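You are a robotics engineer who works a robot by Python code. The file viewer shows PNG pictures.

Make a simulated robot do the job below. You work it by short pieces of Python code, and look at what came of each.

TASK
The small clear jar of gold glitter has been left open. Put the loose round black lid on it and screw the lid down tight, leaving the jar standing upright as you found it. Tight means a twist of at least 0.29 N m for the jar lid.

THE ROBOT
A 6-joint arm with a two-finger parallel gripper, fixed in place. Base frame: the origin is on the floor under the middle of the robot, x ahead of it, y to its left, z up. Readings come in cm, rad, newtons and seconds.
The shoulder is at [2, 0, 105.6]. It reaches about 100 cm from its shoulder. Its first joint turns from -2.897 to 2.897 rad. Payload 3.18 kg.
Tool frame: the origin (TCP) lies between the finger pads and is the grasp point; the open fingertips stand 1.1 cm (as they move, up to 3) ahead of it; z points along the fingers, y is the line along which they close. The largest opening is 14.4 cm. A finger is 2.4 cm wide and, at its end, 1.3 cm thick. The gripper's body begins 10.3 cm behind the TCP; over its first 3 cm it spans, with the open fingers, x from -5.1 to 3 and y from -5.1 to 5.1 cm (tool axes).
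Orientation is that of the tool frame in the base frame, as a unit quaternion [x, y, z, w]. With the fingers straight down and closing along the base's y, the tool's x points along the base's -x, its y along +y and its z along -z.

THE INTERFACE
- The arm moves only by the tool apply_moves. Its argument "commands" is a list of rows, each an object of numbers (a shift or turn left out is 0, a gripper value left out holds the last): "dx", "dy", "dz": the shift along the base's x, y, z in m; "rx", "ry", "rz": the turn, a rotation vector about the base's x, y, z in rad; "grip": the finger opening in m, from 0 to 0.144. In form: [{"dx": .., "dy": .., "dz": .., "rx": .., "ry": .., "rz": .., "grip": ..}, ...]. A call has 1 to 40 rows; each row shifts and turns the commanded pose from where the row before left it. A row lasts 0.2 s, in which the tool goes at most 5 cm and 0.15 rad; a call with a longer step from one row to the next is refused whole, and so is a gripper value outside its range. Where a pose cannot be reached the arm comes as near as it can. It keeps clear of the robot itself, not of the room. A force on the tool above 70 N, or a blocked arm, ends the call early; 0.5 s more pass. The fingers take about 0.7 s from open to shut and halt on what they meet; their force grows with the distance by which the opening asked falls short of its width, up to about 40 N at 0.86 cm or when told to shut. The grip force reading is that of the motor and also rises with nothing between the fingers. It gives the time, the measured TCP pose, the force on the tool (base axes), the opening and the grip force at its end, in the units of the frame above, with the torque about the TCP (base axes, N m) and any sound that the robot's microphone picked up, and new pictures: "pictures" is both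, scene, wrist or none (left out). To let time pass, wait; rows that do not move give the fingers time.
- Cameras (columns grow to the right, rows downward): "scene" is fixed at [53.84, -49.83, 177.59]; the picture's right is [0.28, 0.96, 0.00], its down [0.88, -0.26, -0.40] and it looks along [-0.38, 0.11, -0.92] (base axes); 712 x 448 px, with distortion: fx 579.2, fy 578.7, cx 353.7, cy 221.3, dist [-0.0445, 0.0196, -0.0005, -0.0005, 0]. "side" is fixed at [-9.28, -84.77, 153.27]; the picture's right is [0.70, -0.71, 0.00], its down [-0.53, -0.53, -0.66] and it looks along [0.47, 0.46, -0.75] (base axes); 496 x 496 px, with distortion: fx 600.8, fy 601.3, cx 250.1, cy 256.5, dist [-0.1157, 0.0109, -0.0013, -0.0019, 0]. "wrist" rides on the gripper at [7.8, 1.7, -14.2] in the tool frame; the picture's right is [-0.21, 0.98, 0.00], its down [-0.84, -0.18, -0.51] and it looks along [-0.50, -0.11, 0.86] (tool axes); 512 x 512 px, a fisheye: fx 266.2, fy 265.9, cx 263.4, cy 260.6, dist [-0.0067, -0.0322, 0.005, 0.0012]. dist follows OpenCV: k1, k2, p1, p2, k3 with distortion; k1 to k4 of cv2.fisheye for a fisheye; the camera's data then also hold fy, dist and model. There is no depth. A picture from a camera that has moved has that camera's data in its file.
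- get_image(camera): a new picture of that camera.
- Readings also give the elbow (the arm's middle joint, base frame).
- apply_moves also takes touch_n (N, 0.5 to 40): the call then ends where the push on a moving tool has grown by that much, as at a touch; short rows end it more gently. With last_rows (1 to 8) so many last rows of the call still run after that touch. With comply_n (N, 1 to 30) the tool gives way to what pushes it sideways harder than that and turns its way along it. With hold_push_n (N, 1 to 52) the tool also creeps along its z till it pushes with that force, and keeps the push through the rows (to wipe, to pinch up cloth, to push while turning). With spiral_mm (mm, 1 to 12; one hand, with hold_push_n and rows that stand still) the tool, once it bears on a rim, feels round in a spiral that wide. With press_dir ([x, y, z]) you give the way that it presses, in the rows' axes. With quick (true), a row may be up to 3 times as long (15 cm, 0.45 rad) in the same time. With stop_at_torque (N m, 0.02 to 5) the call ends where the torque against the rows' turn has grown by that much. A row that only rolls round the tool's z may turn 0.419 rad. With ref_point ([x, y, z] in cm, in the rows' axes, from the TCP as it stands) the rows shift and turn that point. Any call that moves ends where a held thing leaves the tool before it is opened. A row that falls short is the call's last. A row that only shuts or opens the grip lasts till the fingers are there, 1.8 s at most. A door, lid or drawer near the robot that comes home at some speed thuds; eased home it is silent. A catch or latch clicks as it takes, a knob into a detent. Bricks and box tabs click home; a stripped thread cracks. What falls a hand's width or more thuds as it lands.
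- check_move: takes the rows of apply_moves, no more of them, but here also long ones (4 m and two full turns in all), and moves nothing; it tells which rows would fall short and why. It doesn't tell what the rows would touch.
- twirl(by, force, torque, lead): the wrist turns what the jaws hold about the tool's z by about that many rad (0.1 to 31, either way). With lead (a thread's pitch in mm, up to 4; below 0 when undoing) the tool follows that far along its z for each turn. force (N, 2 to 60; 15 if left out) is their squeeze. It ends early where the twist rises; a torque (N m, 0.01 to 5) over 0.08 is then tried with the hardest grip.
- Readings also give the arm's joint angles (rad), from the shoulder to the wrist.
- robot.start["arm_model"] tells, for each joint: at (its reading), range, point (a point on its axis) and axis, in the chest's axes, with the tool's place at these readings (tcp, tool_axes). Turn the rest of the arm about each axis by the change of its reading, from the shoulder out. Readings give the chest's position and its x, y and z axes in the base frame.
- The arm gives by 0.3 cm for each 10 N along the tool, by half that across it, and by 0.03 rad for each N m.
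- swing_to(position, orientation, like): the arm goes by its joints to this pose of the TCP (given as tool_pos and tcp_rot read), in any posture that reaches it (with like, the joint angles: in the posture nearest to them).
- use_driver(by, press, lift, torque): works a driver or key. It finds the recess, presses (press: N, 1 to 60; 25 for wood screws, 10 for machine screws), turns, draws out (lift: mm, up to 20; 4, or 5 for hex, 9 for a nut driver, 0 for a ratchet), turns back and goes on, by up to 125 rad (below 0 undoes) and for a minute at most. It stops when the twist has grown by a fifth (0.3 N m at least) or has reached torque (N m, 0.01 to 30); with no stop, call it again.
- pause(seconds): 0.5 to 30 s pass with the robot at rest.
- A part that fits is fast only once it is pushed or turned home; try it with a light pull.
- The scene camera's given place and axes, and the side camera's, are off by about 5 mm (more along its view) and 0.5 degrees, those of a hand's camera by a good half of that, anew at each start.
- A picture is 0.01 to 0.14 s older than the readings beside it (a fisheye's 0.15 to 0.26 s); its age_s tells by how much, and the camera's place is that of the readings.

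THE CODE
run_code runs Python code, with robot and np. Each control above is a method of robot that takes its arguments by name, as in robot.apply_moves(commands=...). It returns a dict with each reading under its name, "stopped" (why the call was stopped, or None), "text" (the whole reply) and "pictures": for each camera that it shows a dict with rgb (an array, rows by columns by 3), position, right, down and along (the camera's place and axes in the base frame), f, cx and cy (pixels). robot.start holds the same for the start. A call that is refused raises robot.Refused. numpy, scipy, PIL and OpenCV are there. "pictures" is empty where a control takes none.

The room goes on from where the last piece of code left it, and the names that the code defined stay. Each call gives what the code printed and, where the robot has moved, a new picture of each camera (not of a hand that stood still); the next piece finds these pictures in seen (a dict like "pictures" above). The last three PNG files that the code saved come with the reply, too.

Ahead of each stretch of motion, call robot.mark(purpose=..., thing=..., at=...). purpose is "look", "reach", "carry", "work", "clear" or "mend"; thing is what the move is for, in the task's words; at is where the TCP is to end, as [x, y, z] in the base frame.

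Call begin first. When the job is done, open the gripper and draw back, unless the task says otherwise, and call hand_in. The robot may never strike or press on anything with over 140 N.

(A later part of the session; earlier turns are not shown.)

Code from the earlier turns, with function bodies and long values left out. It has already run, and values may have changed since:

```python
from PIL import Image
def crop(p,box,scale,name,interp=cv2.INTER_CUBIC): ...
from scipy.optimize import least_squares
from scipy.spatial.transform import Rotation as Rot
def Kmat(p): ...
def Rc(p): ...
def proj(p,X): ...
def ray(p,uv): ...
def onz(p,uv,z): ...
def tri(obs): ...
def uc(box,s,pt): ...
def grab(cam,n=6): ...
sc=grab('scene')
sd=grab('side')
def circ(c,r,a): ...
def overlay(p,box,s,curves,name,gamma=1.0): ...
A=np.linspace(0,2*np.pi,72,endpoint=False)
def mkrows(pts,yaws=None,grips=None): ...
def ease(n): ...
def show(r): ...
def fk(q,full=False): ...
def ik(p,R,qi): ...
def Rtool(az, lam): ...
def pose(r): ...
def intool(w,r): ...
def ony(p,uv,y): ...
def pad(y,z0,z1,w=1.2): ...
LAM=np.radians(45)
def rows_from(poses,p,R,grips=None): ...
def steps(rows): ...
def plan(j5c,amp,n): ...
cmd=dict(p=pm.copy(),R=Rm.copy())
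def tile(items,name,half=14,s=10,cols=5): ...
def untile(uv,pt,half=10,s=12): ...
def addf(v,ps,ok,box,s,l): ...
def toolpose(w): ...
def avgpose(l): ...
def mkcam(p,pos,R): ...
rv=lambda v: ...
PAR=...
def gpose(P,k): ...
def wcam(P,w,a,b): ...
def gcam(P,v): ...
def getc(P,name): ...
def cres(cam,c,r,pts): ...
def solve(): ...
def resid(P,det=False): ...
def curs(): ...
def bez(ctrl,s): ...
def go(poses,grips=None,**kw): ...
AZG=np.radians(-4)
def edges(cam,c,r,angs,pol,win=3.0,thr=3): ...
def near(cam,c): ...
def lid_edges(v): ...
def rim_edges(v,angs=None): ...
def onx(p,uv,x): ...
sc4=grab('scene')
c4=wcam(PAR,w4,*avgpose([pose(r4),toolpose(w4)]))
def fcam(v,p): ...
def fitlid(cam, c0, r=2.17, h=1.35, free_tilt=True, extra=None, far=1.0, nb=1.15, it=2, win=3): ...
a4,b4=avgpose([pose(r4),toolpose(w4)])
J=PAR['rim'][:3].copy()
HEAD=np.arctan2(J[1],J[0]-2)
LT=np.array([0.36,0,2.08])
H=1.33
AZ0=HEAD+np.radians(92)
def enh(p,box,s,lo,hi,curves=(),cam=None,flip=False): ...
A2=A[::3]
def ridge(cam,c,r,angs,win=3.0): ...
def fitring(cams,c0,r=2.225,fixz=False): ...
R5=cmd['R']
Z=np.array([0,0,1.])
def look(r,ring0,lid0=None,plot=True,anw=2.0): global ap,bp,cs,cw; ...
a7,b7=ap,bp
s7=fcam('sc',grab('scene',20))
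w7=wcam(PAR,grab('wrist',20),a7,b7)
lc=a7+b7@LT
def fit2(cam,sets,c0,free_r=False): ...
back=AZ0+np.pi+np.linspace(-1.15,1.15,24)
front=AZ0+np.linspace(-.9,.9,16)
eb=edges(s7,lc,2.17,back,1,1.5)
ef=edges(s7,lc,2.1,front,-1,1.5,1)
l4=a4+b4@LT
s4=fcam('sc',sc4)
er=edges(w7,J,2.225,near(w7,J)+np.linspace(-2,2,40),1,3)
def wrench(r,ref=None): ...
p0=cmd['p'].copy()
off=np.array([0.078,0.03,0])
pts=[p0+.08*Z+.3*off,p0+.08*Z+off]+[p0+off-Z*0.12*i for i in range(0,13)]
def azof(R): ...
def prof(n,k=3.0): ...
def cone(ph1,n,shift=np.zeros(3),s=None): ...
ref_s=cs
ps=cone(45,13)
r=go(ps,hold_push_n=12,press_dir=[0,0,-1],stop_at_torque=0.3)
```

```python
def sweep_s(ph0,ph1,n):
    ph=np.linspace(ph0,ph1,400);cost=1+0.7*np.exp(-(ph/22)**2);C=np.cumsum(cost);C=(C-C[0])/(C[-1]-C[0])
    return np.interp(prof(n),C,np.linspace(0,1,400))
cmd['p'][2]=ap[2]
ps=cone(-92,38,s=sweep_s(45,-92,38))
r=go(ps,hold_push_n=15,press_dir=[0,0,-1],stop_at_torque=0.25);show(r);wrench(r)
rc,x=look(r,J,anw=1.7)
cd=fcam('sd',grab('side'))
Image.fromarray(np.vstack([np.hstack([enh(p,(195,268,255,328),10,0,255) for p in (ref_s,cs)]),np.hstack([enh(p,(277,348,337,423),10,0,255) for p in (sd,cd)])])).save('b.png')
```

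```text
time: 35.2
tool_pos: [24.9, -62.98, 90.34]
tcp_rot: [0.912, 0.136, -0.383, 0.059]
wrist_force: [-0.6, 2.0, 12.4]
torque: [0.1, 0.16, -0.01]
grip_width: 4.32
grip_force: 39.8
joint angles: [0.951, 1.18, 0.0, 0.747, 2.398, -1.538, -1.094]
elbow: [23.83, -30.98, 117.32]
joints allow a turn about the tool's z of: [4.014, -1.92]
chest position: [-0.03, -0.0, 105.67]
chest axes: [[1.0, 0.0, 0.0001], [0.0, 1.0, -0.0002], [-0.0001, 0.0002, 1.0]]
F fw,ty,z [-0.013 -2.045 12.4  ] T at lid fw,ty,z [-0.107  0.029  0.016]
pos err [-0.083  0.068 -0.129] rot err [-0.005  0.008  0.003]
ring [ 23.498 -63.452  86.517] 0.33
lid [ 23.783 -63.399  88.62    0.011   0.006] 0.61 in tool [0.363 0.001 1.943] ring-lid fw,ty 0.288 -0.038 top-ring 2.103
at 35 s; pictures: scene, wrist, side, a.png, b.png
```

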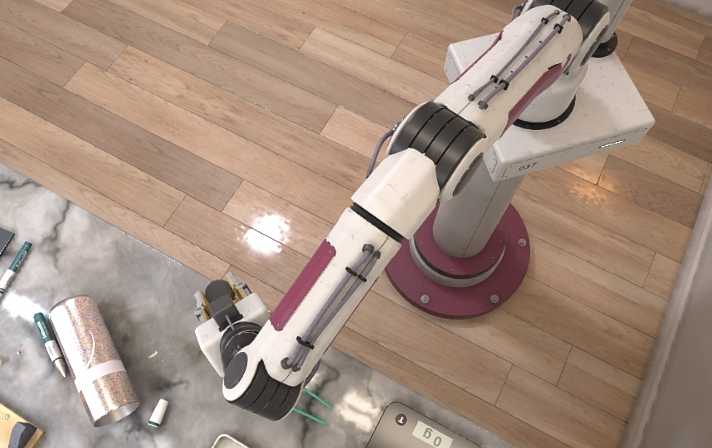

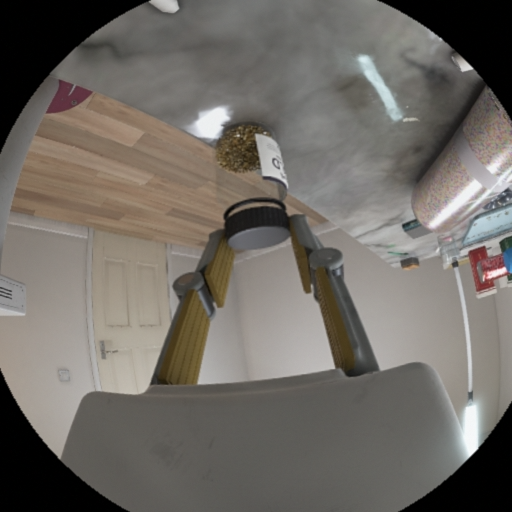

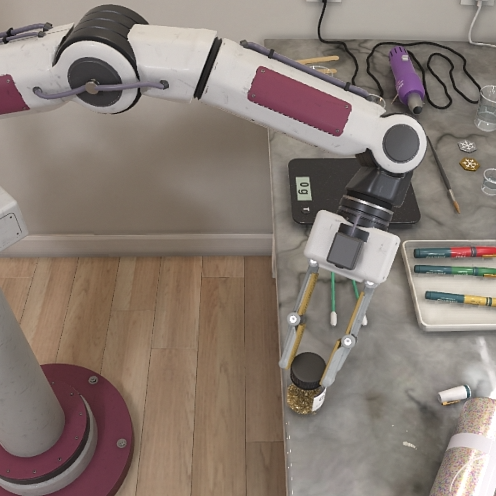

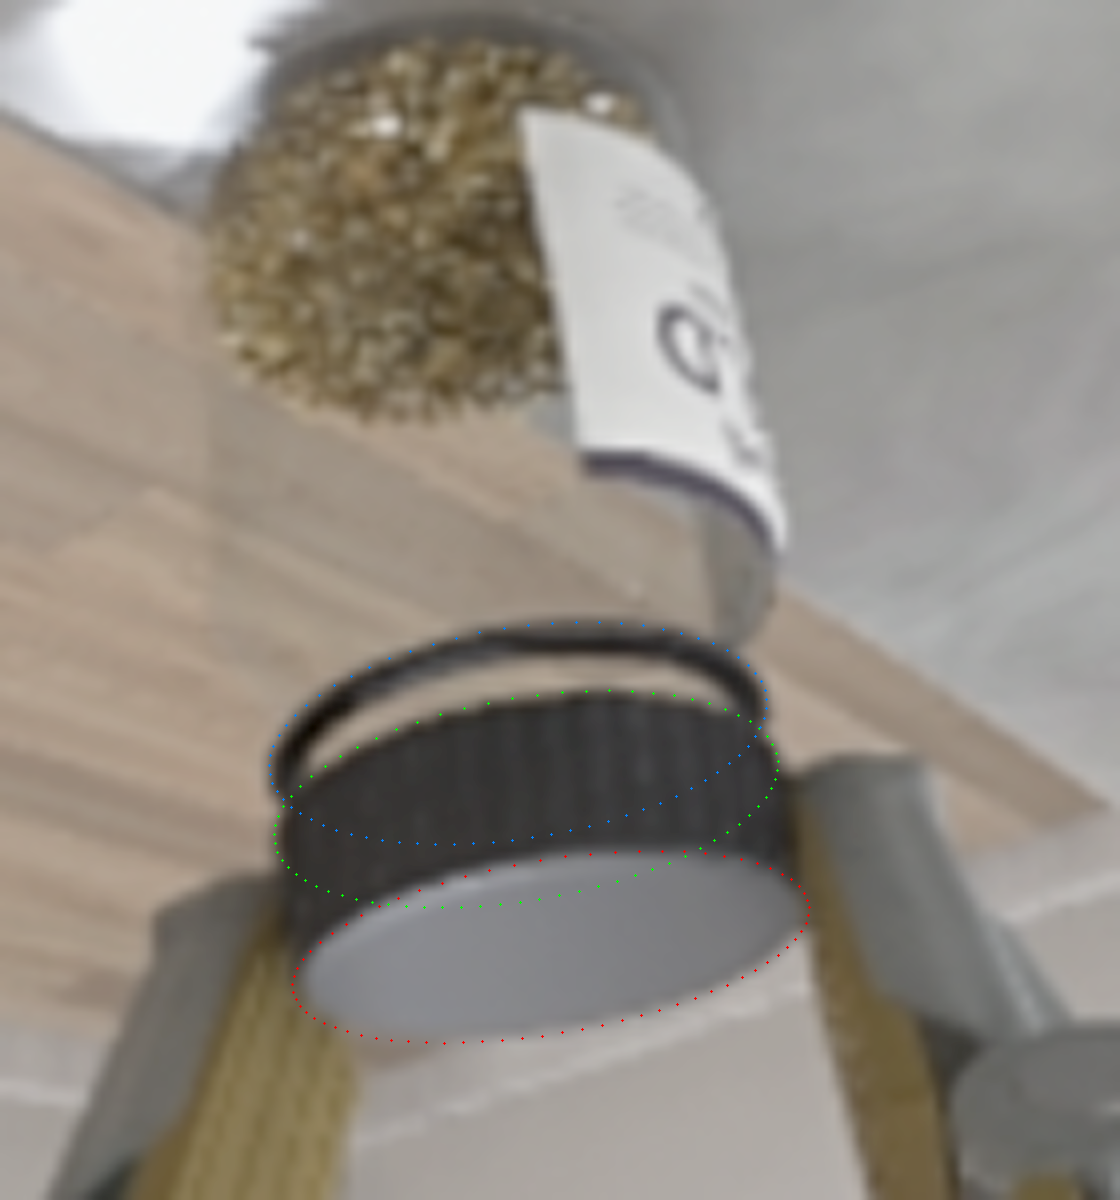

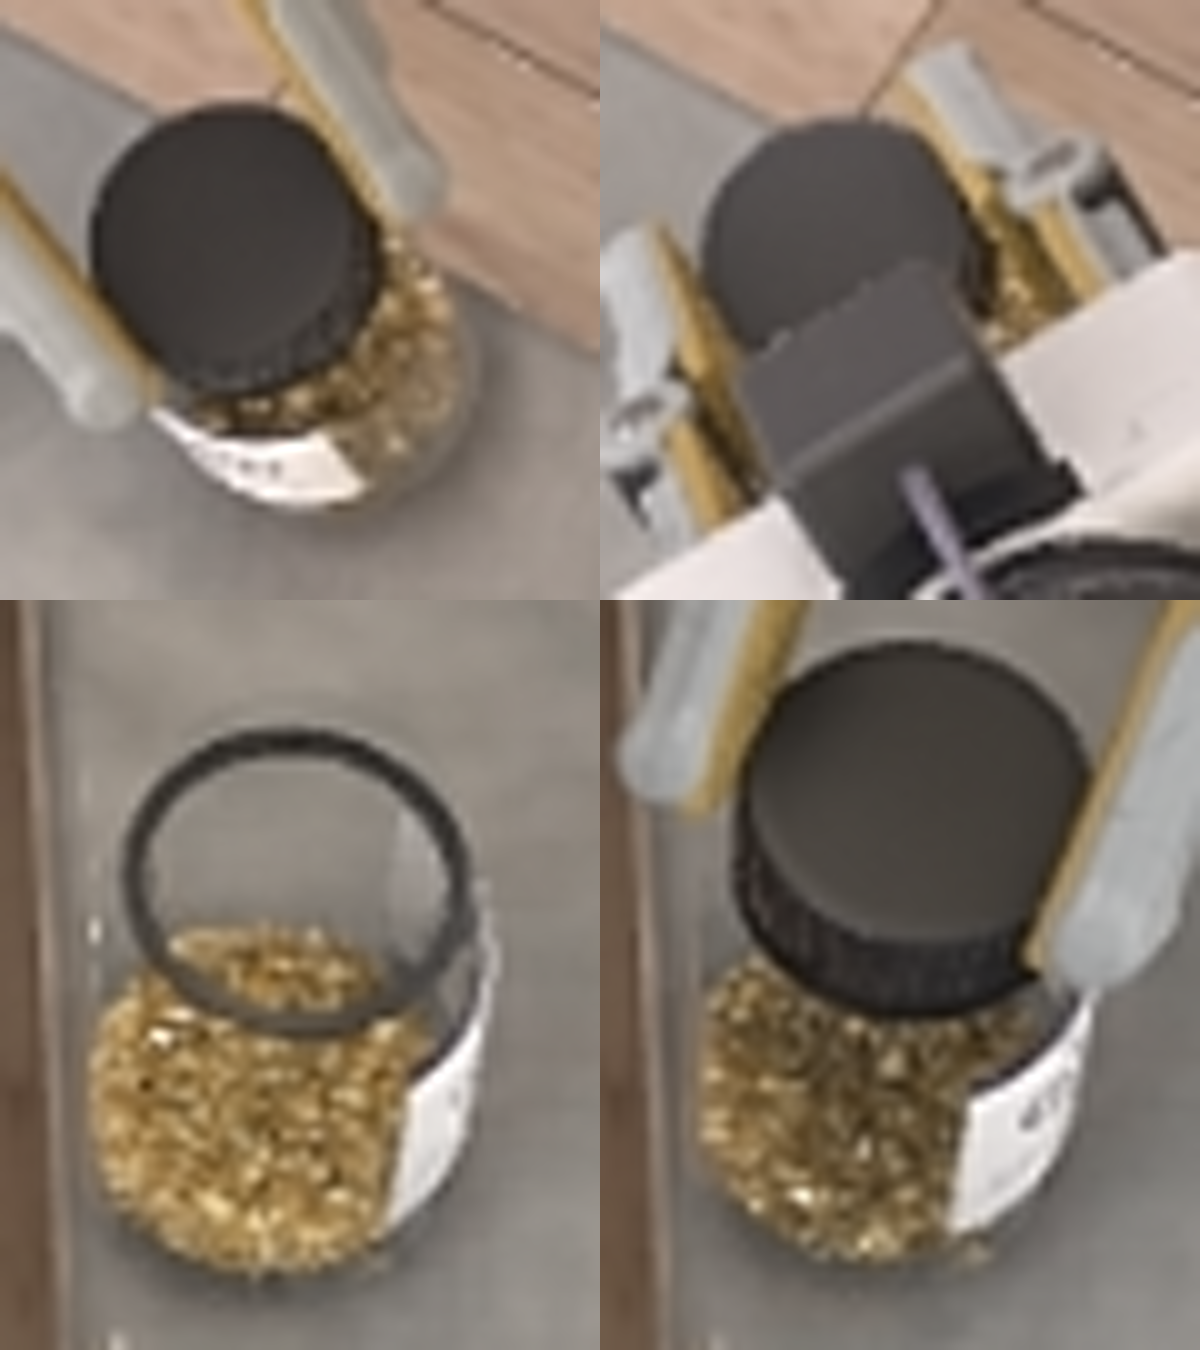

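```python
cmd['p'][2]=ap[2]-0.55
p0=cmd['p'].copy();Rn=cmd['R']
pre=[(p0+.3*Z,Rn),(p0+.55*Z,Rn),(p0+.55*Z,Rn)]
cmd['p']=p0+.55*Z;ps=cone(94,33,s=sweep_s(-92,94,33));cmd['p']=p0
print(steps(rows_from(pre+ps,p0,Rn)))
robot.mark(purpose='reach',thing='black lid',at=ps[-1][0].round(2).tolist())
r=go(pre+ps,[None,None,0.06]+[None]*33);show(r);wrench(r)
rc,x=look(r,J,anw=1.7)
print('cmd lid centre',cmd['p']+cmd['R']@LT,'measured hand centre',ap+bp@LT)
def scene_lid(cs,l,az):
    back=az+np.pi+np.linspace(-1.15,1.15,24);front=az+np.linspace(-.9,.9,16)
    for i in range(2):
        eb=edges(cs,l,2.17,back,1,2);ef=edges(cs,l,2.1,front,-1,1.5,1)
        o=fit2(cs,[(2.17,0,eb)],l);l=np.r_[o[0][:2],l[2]]
    print('scene lid',o,fit2(cs,[(2.17,0,eb),(2.17,0,ef)],l,True));return l
ls=scene_lid(cs,np.r_[J[:2],88.6],AZ0)
```

```text
(np.float64(0.0029999999999999714), np.float64(0.1200874917040551))
time: 43.5
tool_pos: [22.69, -64.04, 90.19]
tcp_rot: [-0.184, 0.905, 0.077, 0.375]
wrist_force: [0.4, -0.7, 0.9]
torque: [0.04, 0.04, 0.03]
grip_width: 5.98
grip_force: 0.0
joint angles: [1.524, 1.218, 0.0, 0.661, -2.416, -1.592, 1.105]
elbow: [3.97, -37.96, 115.39]
joints allow a turn about the tool's z of: [1.92, -4.014]
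chest position: [-0.02, -0.02, 105.67]
chest axes: [[1.0, 0.0, 0.0], [0.0, 1.0, 0.0], [0.0, 0.0, 1.0]]
F fw,ty,z [ 0.094 -0.799  0.9  ] T at lid fw,ty,z [0.066 0.034 0.04 ]
pos err [-0.035 -0.123 -0.093] rot err [ 0.001 -0.001  0.003]
ring [ 24.145 -63.488  86.483] 0.26
lid [ 24.079 -63.52   88.481   0.008  -0.01 ] 0.51 in tool [ 0.08  -0.054  2.279] ring-lid fw,ty 0.074 0.003 top-ring 1.999
cmd lid centre [ 23.783 -63.485  88.516] measured hand centre [ 23.747 -63.603  88.424]
scene lid (array([ 23.944, -63.564,   0.   ]), np.float64(0.1)) (array([ 23.906, -63.586,  -0.034]), np.float64(0.19))
at 43 s; pictures: scene, wrist, side, a.png, b.png
```

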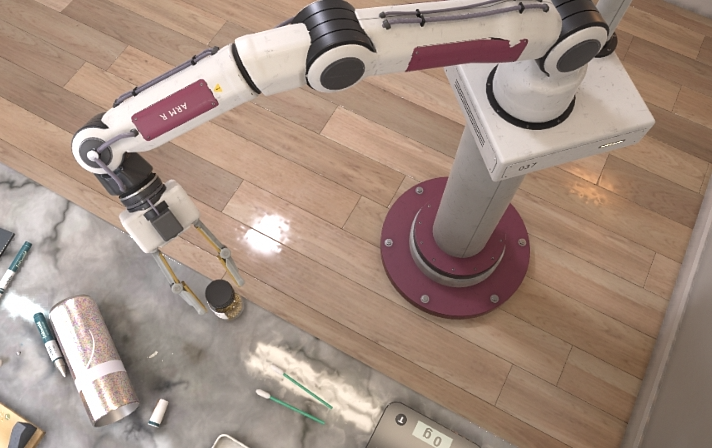

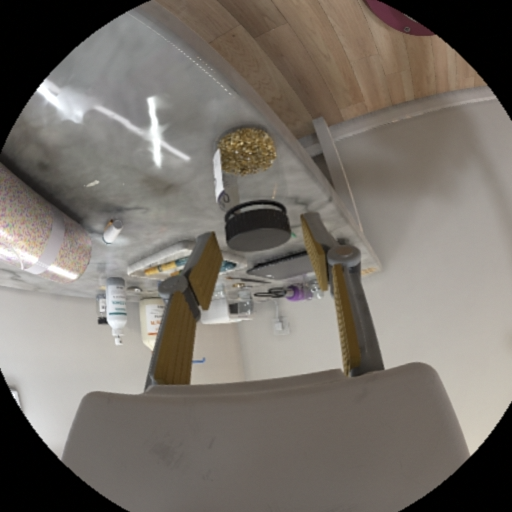

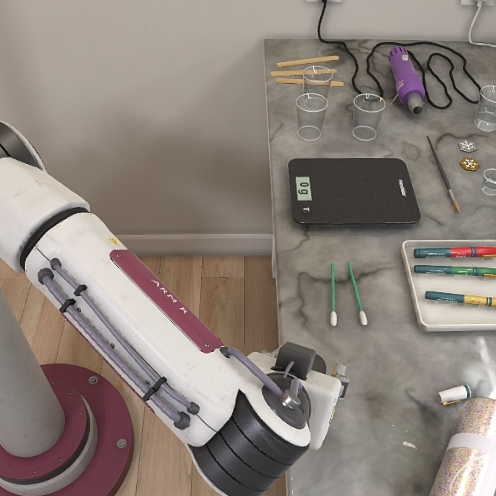

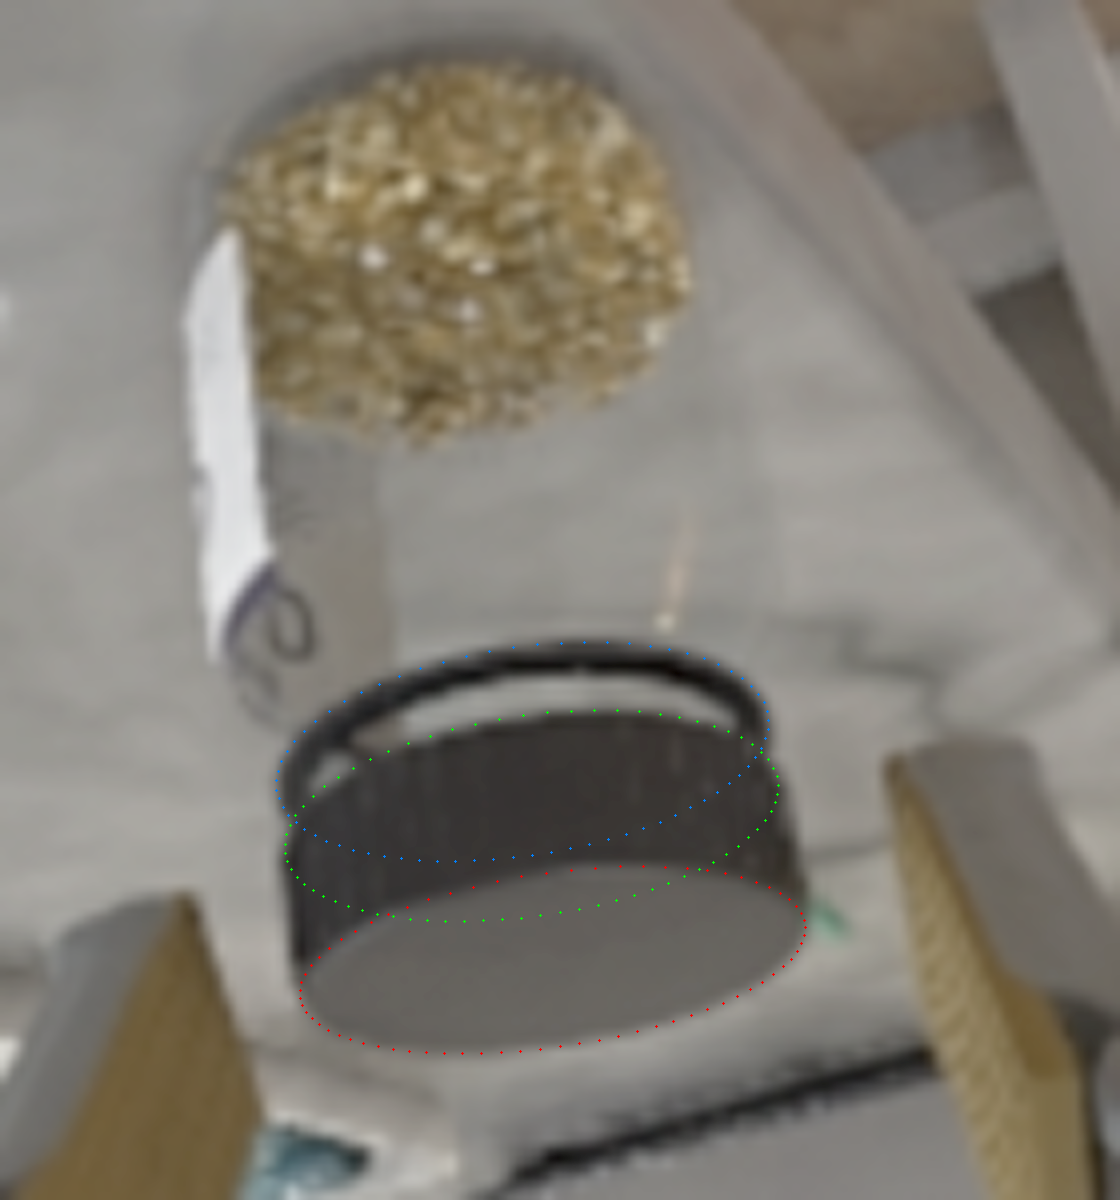

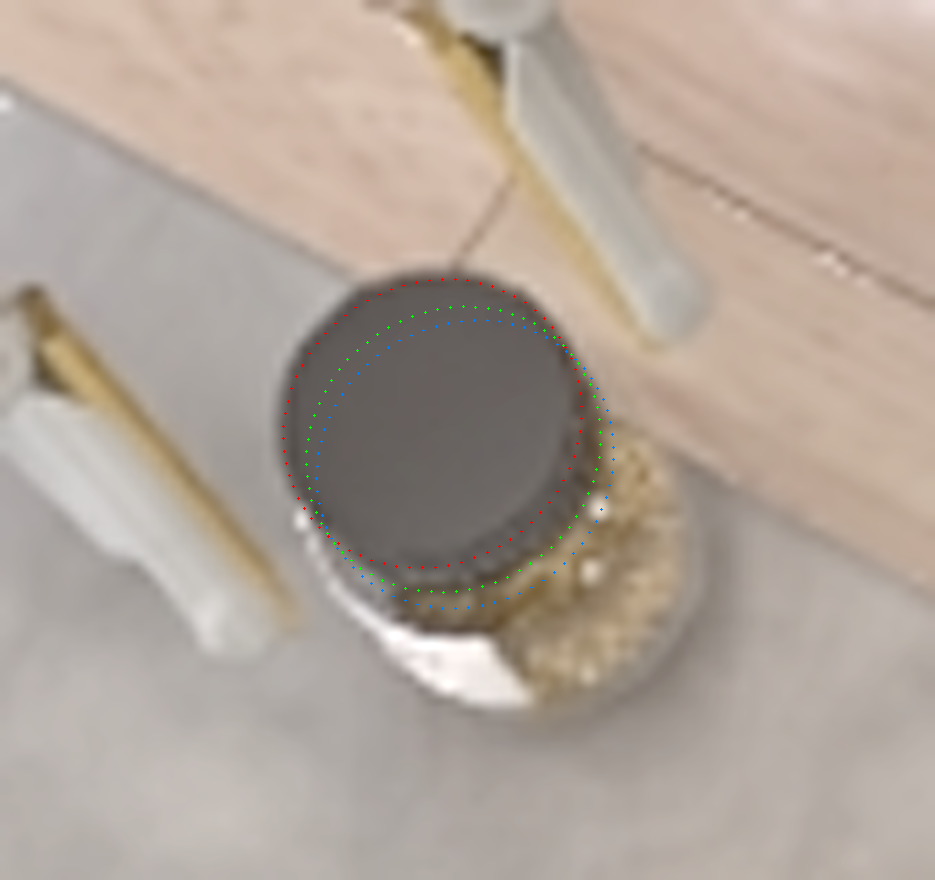

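```python
LBT=tri([(gcam(PAR,'sc'),uc((150,260),9,(700,458))),(gcam(PAR,'sd'),uc((270,345),8,(384,413)))]);LBB=tri([(gcam(PAR,'sc'),uc((150,260),9,(735,513))),(gcam(PAR,'sd'),uc((270,345),8,(362,530)))])
for X,e in(LBT,LBB): print(X,np.hypot(*(X-J)[:2]),np.degrees(np.arctan2(*(X-J)[1::-1])))
X=onz(cs,uc((180,255),11,(532,696)),LBB[0][2])[0];print('label now',np.degrees(np.arctan2(*(X-[23.93,-63.57,0])[1::-1])))
Rn=cmd['R'];fw=np.cross(Rn[:,1],Z);p1=cmd['p']+0.19*fw-0.03*Rn[:,1]+0.05*Z
r=go([(p1,Rn),(p1,Rn)],[None,0.0]);show(r);wrench(r)
assert 4.1<r['grip_width']<4.45
ps=cone(-94,40,s=sweep_s(94,-94,40))
robot.mark(purpose='work',thing='black lid',at=ps[-1][0].round(2).tolist())
r=go(ps,hold_push_n=22,press_dir=[0,0,-1],stop_at_torque=0.3);show(r);wrench(r)
rc,x=look(r,J,anw=1.5)
cd=fcam('sd',grab('side'))
Image.fromarray(np.vstack([np.hstack([enh(p,(195,268,255,328),10,0,255) for p in (ref_s,cs)]),np.hstack([enh(p,(277,348,337,423),10,0,255) for p in (sd,cd)])])).save('b.png')
```

```text
[ 25.109 -64.397  80.607] 1.5775208488408847 -28.912733678354172
[ 25.092 -64.51   76.448] 1.6208008266452252 -32.68628693897586
label now -49.19343530652803
time: 44.8
tool_pos: [22.85, -63.96, 90.22]
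tcp_rot: [-0.184, 0.904, 0.077, 0.377]
wrist_force: [-0.5, -0.2, 0.5]
torque: [-0.05, 0.0, 0.01]
grip_width: 4.35
grip_force: 40.2
joint angles: [1.522, 1.215, 0.0, 0.67, -2.414, -1.587, 1.103]
elbow: [3.87, -38.35, 115.72]
joints allow a turn about the tool's z of: [1.92, -4.014]
chest position: [-0.02, -0.02, 105.67]
chest axes: [[1.0, 0.0, 0.0], [0.0, 1.0, 0.0], [0.0, 0.0, 1.0]]
F fw,ty,z [-0.538  0.012  0.5  ] T at lid fw,ty,z [-0.046  0.016  0.01 ]
time: 53.7
tool_pos: [25.18, -63.14, 90.12]
tcp_rot: [0.913, 0.119, -0.387, 0.053]
wrist_force: [-2.0, -0.9, 23.4]
torque: [0.0, 0.42, 0.13]
grip_width: 4.35
grip_force: 39.7
joint angles: [0.949, 1.23, 0.0, 0.651, 2.402, -1.597, -1.098]
elbow: [24.18, -31.15, 115.37]
joints allow a turn about the tool's z of: [4.014, -1.92]
chest position: [-0.04, 0.01, 105.67]
chest axes: [[1.0, 0.0, 0.0002], [0.0, 1.0, -0.0004], [-0.0002, 0.0004, 1.0]]
F fw,ty,z [ 2.165  0.462 23.4  ] T at lid fw,ty,z [-0.116 -0.077  0.126]
pos err [-0.003 -0.077 -0.217] rot err [-0.009  0.016  0.003]
ring [ 23.473 -63.608  86.497] 0.66
lid [ 25.487 -63.206  89.127   0.026  -0.035] 1.47 in tool [0.913 0.087 0.418] ring-lid fw,ty 2.05 -0.144 top-ring 2.631
at 54 s; pictures: scene, wrist, side, a.png, b.png
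```

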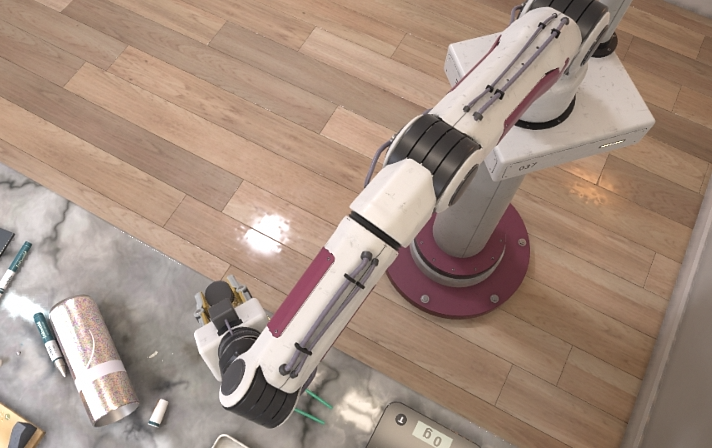

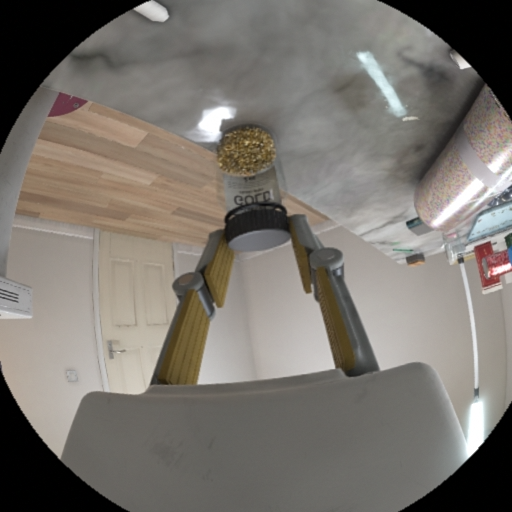

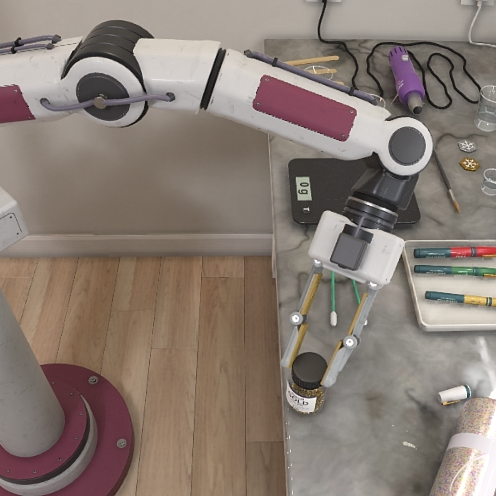

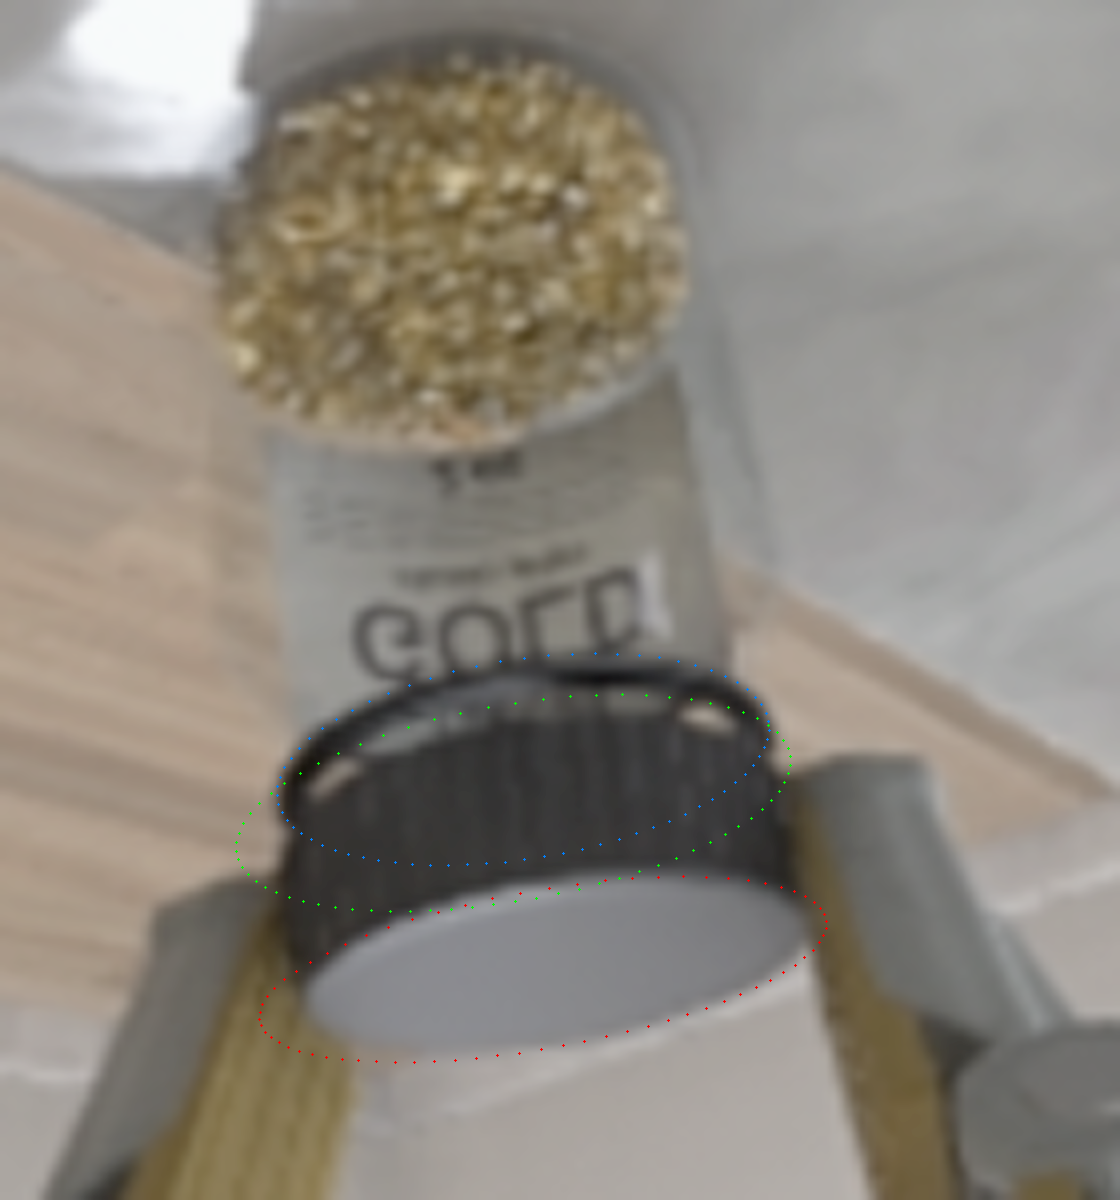

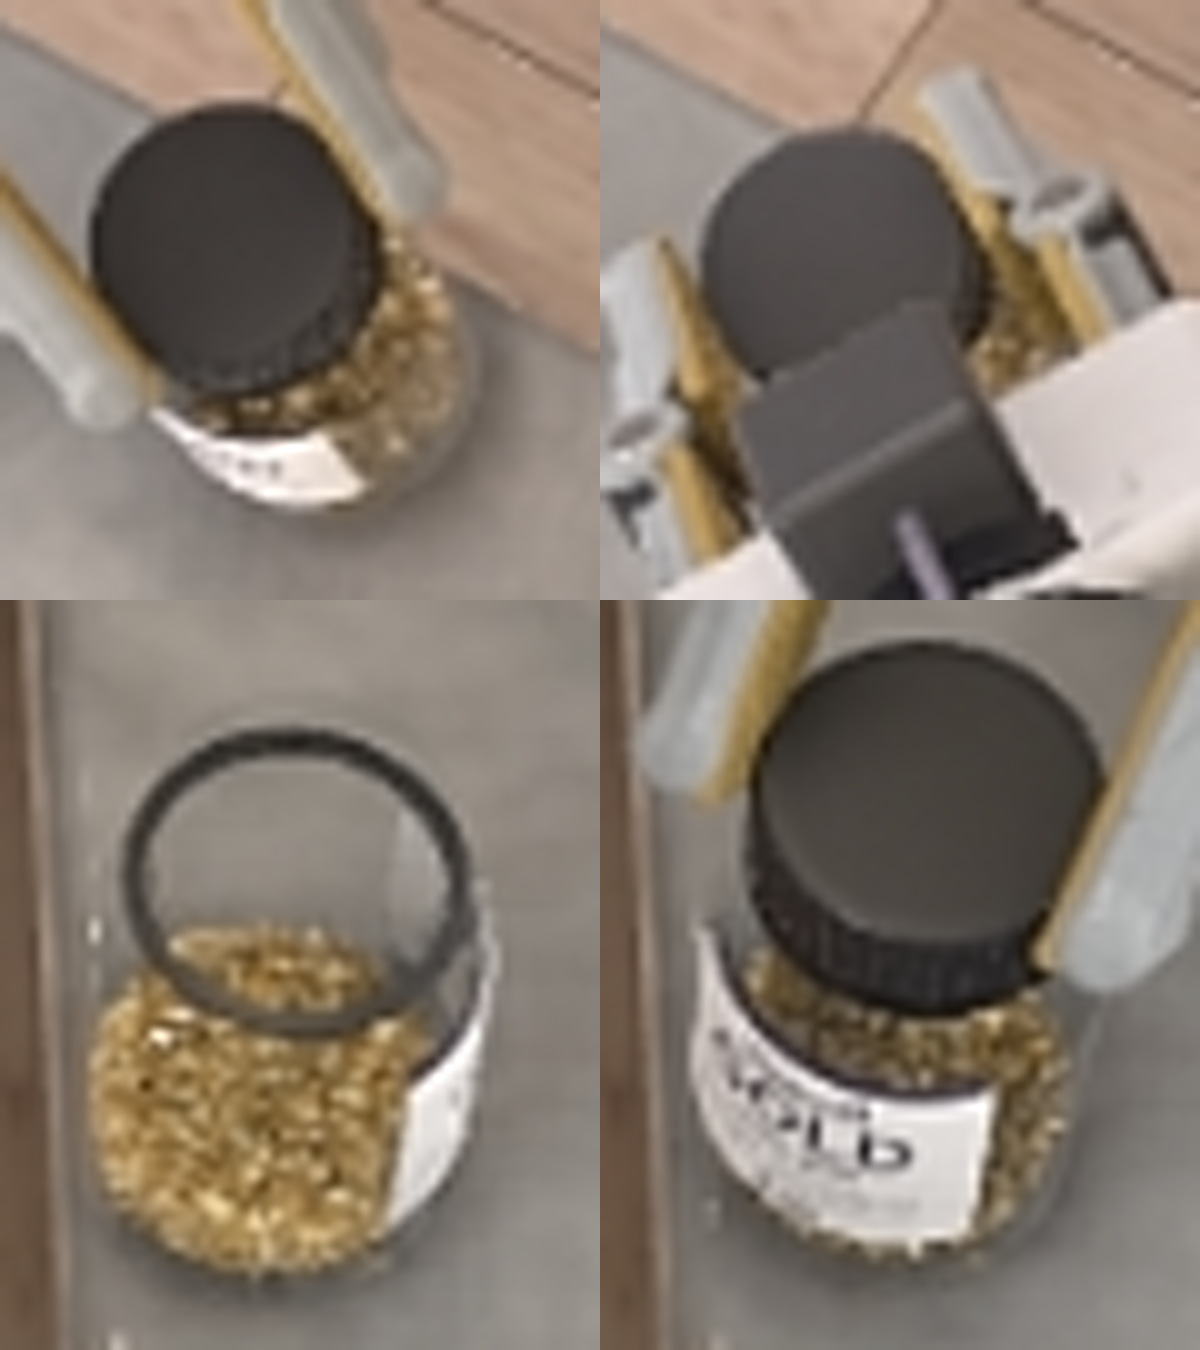

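```python
w_prev=cw
cmd['p'][2]=ap[2]-1.05
p0=cmd['p'].copy();Rn=cmd['R']
pre=[(p0+z*Z,Rn) for z in(.45,.9,1.3,1.5)]
IN=np.array([1,-1,0])/np.sqrt(2)
cmd['p']=p0+1.5*Z;ps=cone(58,27,shift=0.9*IN,s=sweep_s(-94,58,27));cmd['p']=p0
post=[(ps[-1][0]-z*Z,ps[-1][1]) for z in(.15,.3,.42)]
print(steps(rows_from(pre+ps,p0,Rn)))
robot.mark(purpose='carry',thing='jar of gold glitter',at=post[-1][0].round(2).tolist())
r=go(pre+ps+post);show(r);wrench(r)
def look2(r,prev):
    global cw,cs,cd,ap,bp
    w=grab('wrist');ap,bp=avgpose([pose(r),toolpose(w)]);cw=wcam(PAR,w,ap,bp);cs=fcam('sc',grab('scene'));cd=fcam('sd',grab('side'))
    print('pos',ap,'err',ap-cmd['p'],'rot err',Rot.from_matrix(bp@cmd['R'].T).as_rotvec(),'phi',np.degrees(azof(bp)-HEAD).round(1),'centre',ap+bp@LT)
    Image.fromarray(np.hstack([enh(p,(200,115,310,265),7,0,200,flip=True) for p in (prev,cw)])).save('a.png')
    Image.fromarray(np.vstack([np.hstack([enh(p,(190,268,255,333),10,0,255) for p in (sc,cs)]),np.hstack([enh(p,(277,348,342,423),10,0,255) for p in (sd,cd)])])).save('b.png')
look2(r,w_prev)
```

```text
(np.float64(0.004500000000000028), np.float64(0.12517025453943995))
time: 61.0
tool_pos: [23.43, -63.78, 90.23]
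tcp_rot: [0.106, 0.918, -0.044, 0.379]
wrist_force: [-0.5, -0.1, -0.7]
torque: [-0.03, -0.01, 0.0]
grip_width: 4.35
grip_force: 39.8
joint angles: [1.518, 0.85, 0.0, 1.459, -2.094, -0.899, 1.138]
elbow: [3.57, -32.2, 128.7]
joints allow a turn about the tool's z of: [1.745, -4.014]
chest position: [-0.02, -0.02, 105.67]
chest axes: [[1.0, 0.0, 0.0], [0.0, 1.0, 0.0], [0.0, 0.0, 1.0]]
F fw,ty,z [-0.464 -0.211 -0.7  ] T at lid fw,ty,z [-0.023 -0.033  0.003]
pos [ 23.31  -63.858  90.094] err [-0.111 -0.059 -0.01 ] rot err [-0.001  0.002 -0.001] phi 57.8 centre [ 24.491 -64.138  88.367]
at 61 s; pictures: scene, wrist, side, a.png, b.png
```

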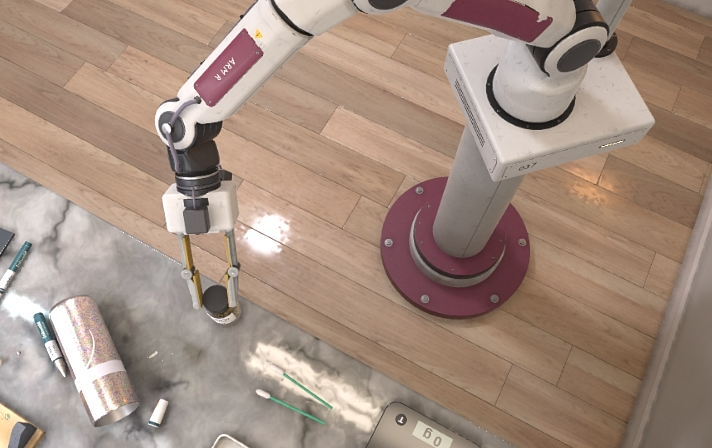

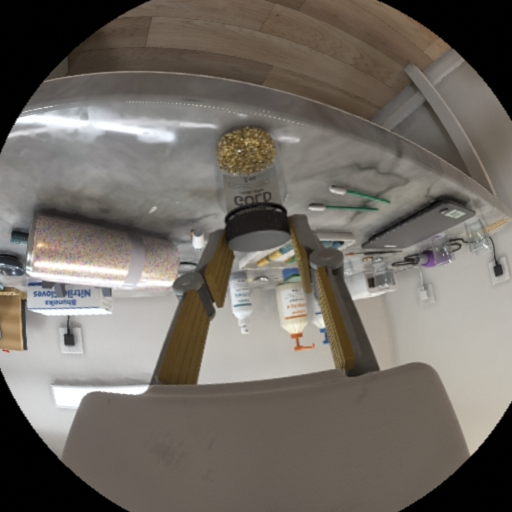

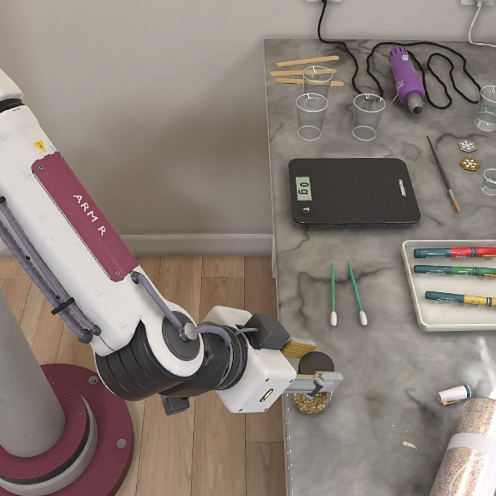

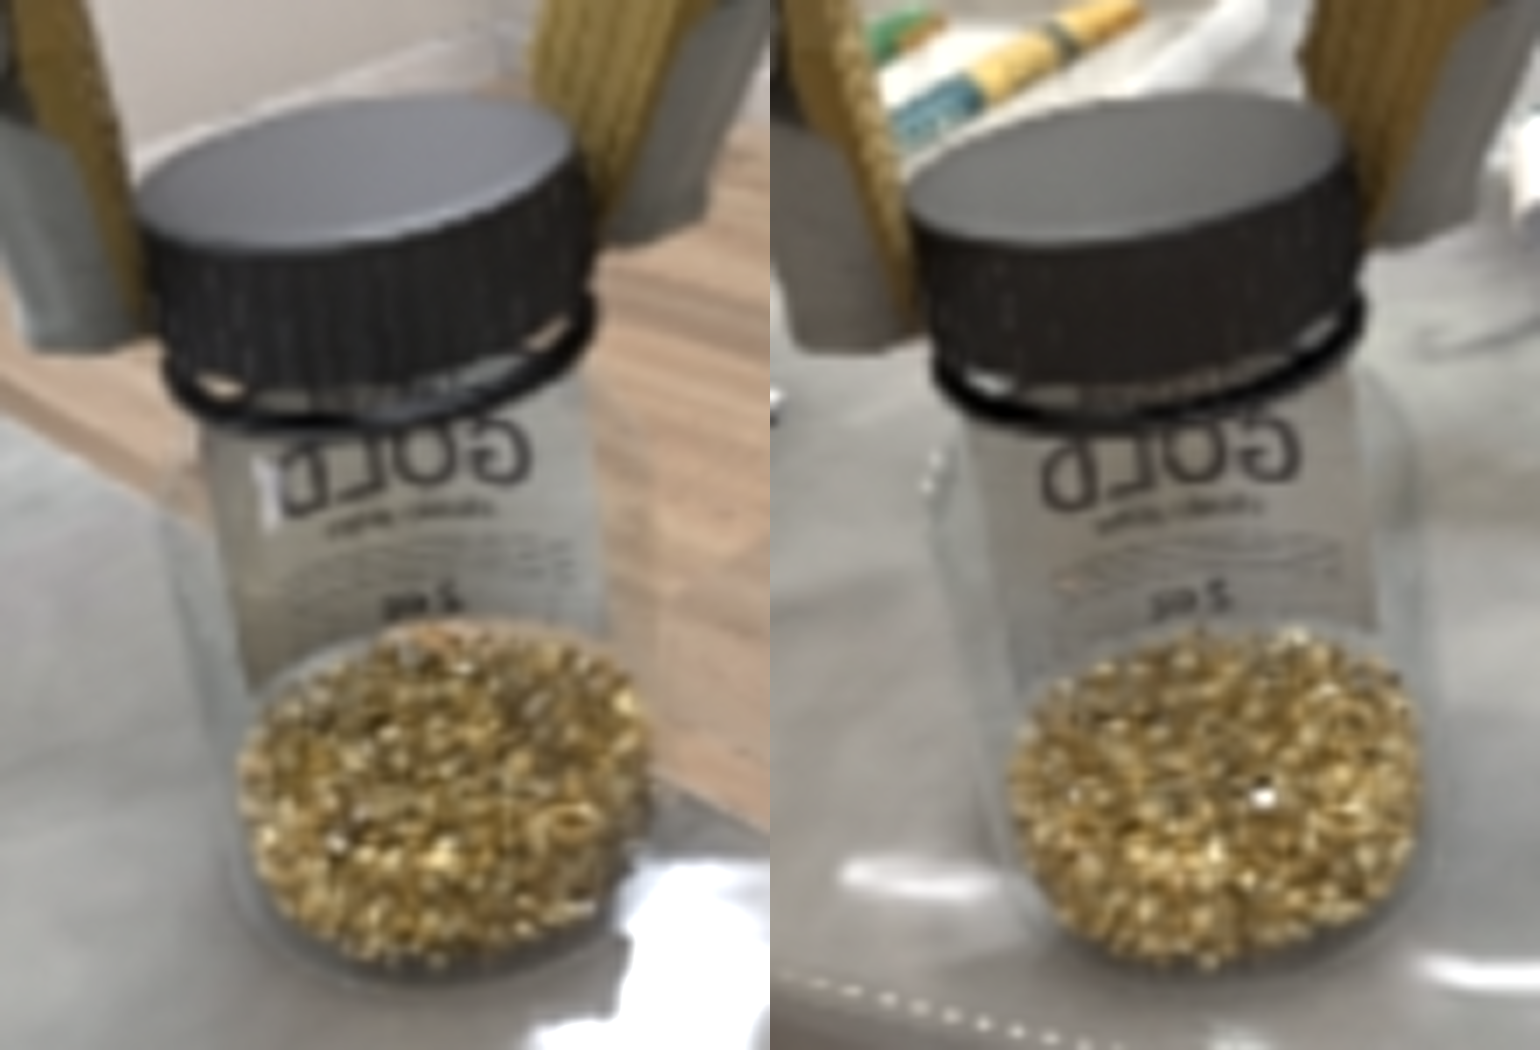

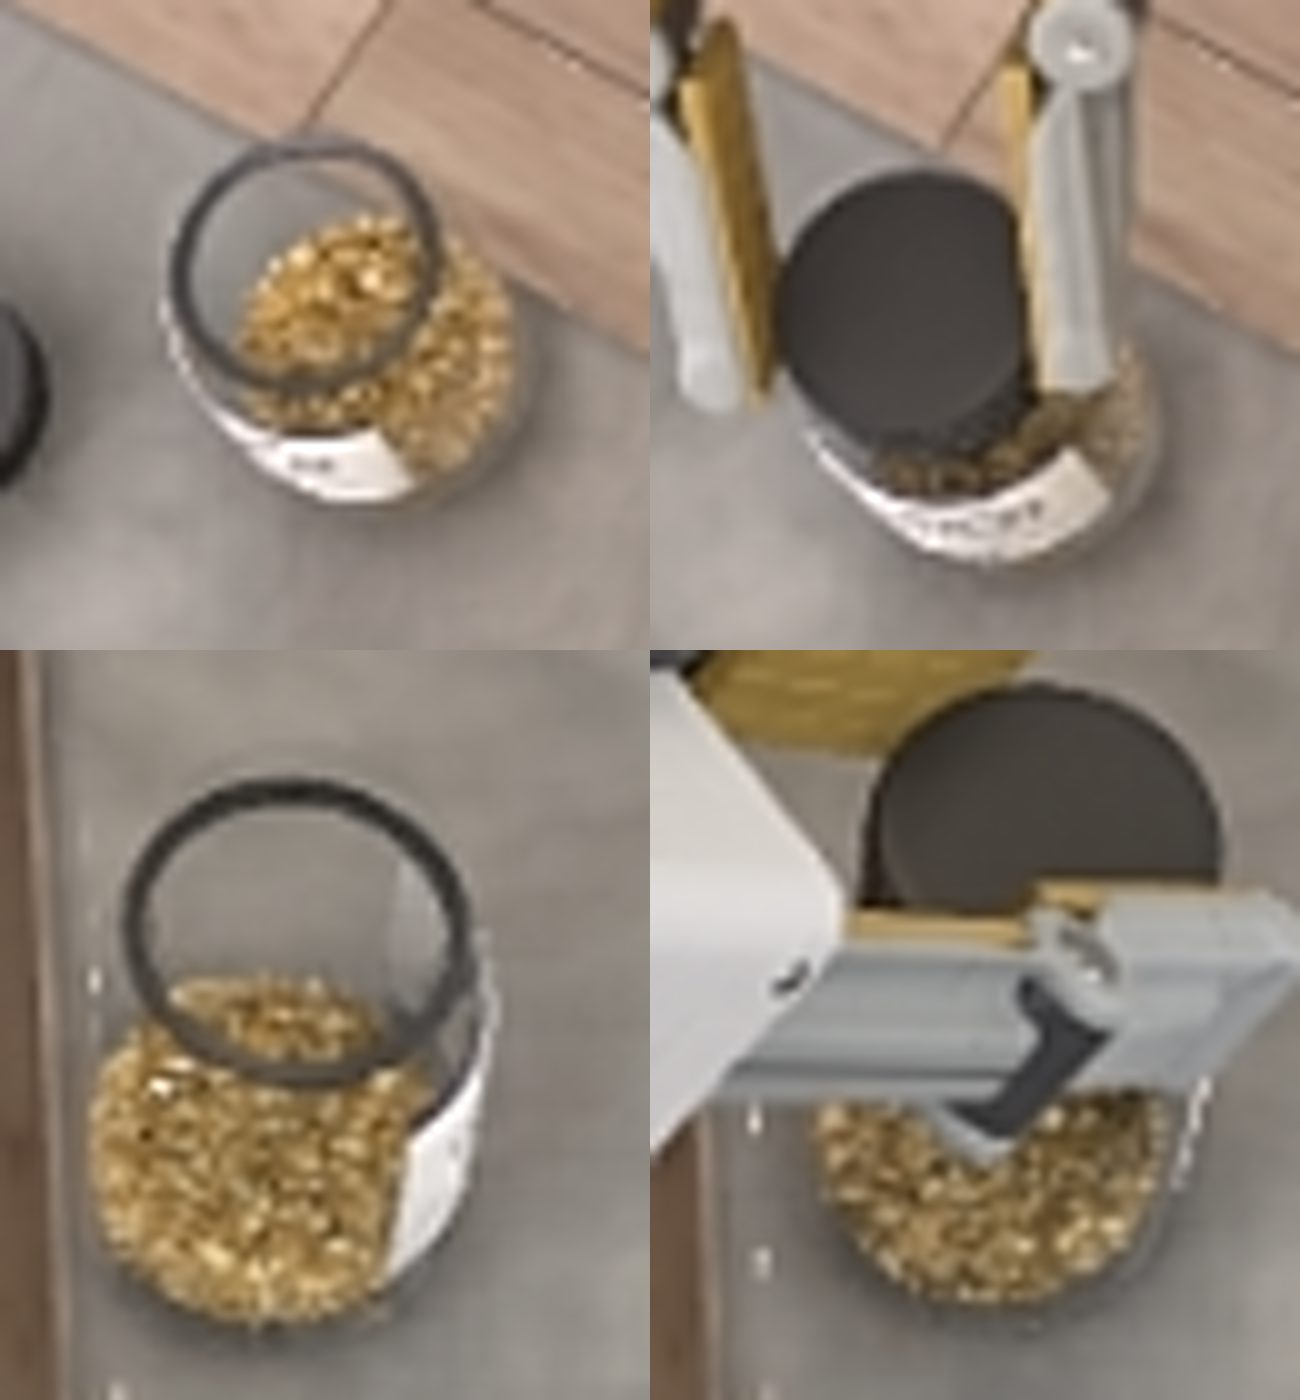

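```python
w_ref=cw;z_ref=ap[2]
robot.mark(purpose='work',thing='black lid',at=cone(26,5)[-1][0].round(2).tolist())
r=robot.apply_moves(commands=[dict(dz=-0.003),dict(dz=-0.003),{},{},{},{}],hold_push_n=48,press_dir=[0,0,-1]);show(r);wrench(r)
def look1(r,prev):
    global cw,cs,cd,ap,bp
    w=grab('wrist',2);ap,bp=avgpose([pose(r),toolpose(w)]);cw=wcam(PAR,w,ap,bp);cs=fcam('sc',grab('scene',1));cd=fcam('sd',grab('side',1))
    print('pos',ap,'err',ap-cmd['p'],'rot err',Rot.from_matrix(bp@cmd['R'].T).as_rotvec(),'phi',np.degrees(azof(bp)-HEAD).round(1),'centre',ap+bp@LT)
    Image.fromarray(np.hstack([enh(p,(200,115,310,265),7,0,200,flip=True) for p in (prev,cw)])).save('a.png')
    Image.fromarray(np.vstack([np.hstack([enh(p,(190,268,255,333),8,0,255) for p in (sc,cs)]),np.hstack([enh(p,(277,348,342,423),8,0,255) for p in (sd,cd)])])).save('b.png')
look1(r,w_ref)
```

```text
time: 62.4
tool_pos: [23.18, -63.88, 89.93]
tcp_rot: [0.104, 0.913, -0.045, 0.393]
wrist_force: [-0.7, 6.9, 46.1]
mean force: [-2.09, 7.03, 43.01]
torque: [0.23, -0.53, 0.07]
grip_width: 4.35
grip_force: 39.4
joint angles: [1.529, 0.862, 0.0, 1.459, -2.058, -0.913, 1.096]
elbow: [3.23, -32.55, 128.3]
joints allow a turn about the tool's z of: [1.92, -4.014]
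chest position: [-0.04, 0.06, 105.61]
chest axes: [[1.0, 0.0, 0.0003], [0.0, 1.0, -0.0009], [-0.0003, 0.0009, 1.0]]
F fw,ty,z [-2.235  6.546 46.1  ] T at lid fw,ty,z [ 0.233  0.08  -0.013]
pos [ 23.187 -63.931  89.887] err [-0.234 -0.132 -0.217] rot err [-0.008 -0.027  0.003] phi 58.1 centre [ 24.419 -64.216  88.197]
at 62 s; pictures: scene, wrist, side, a.png, b.png
```

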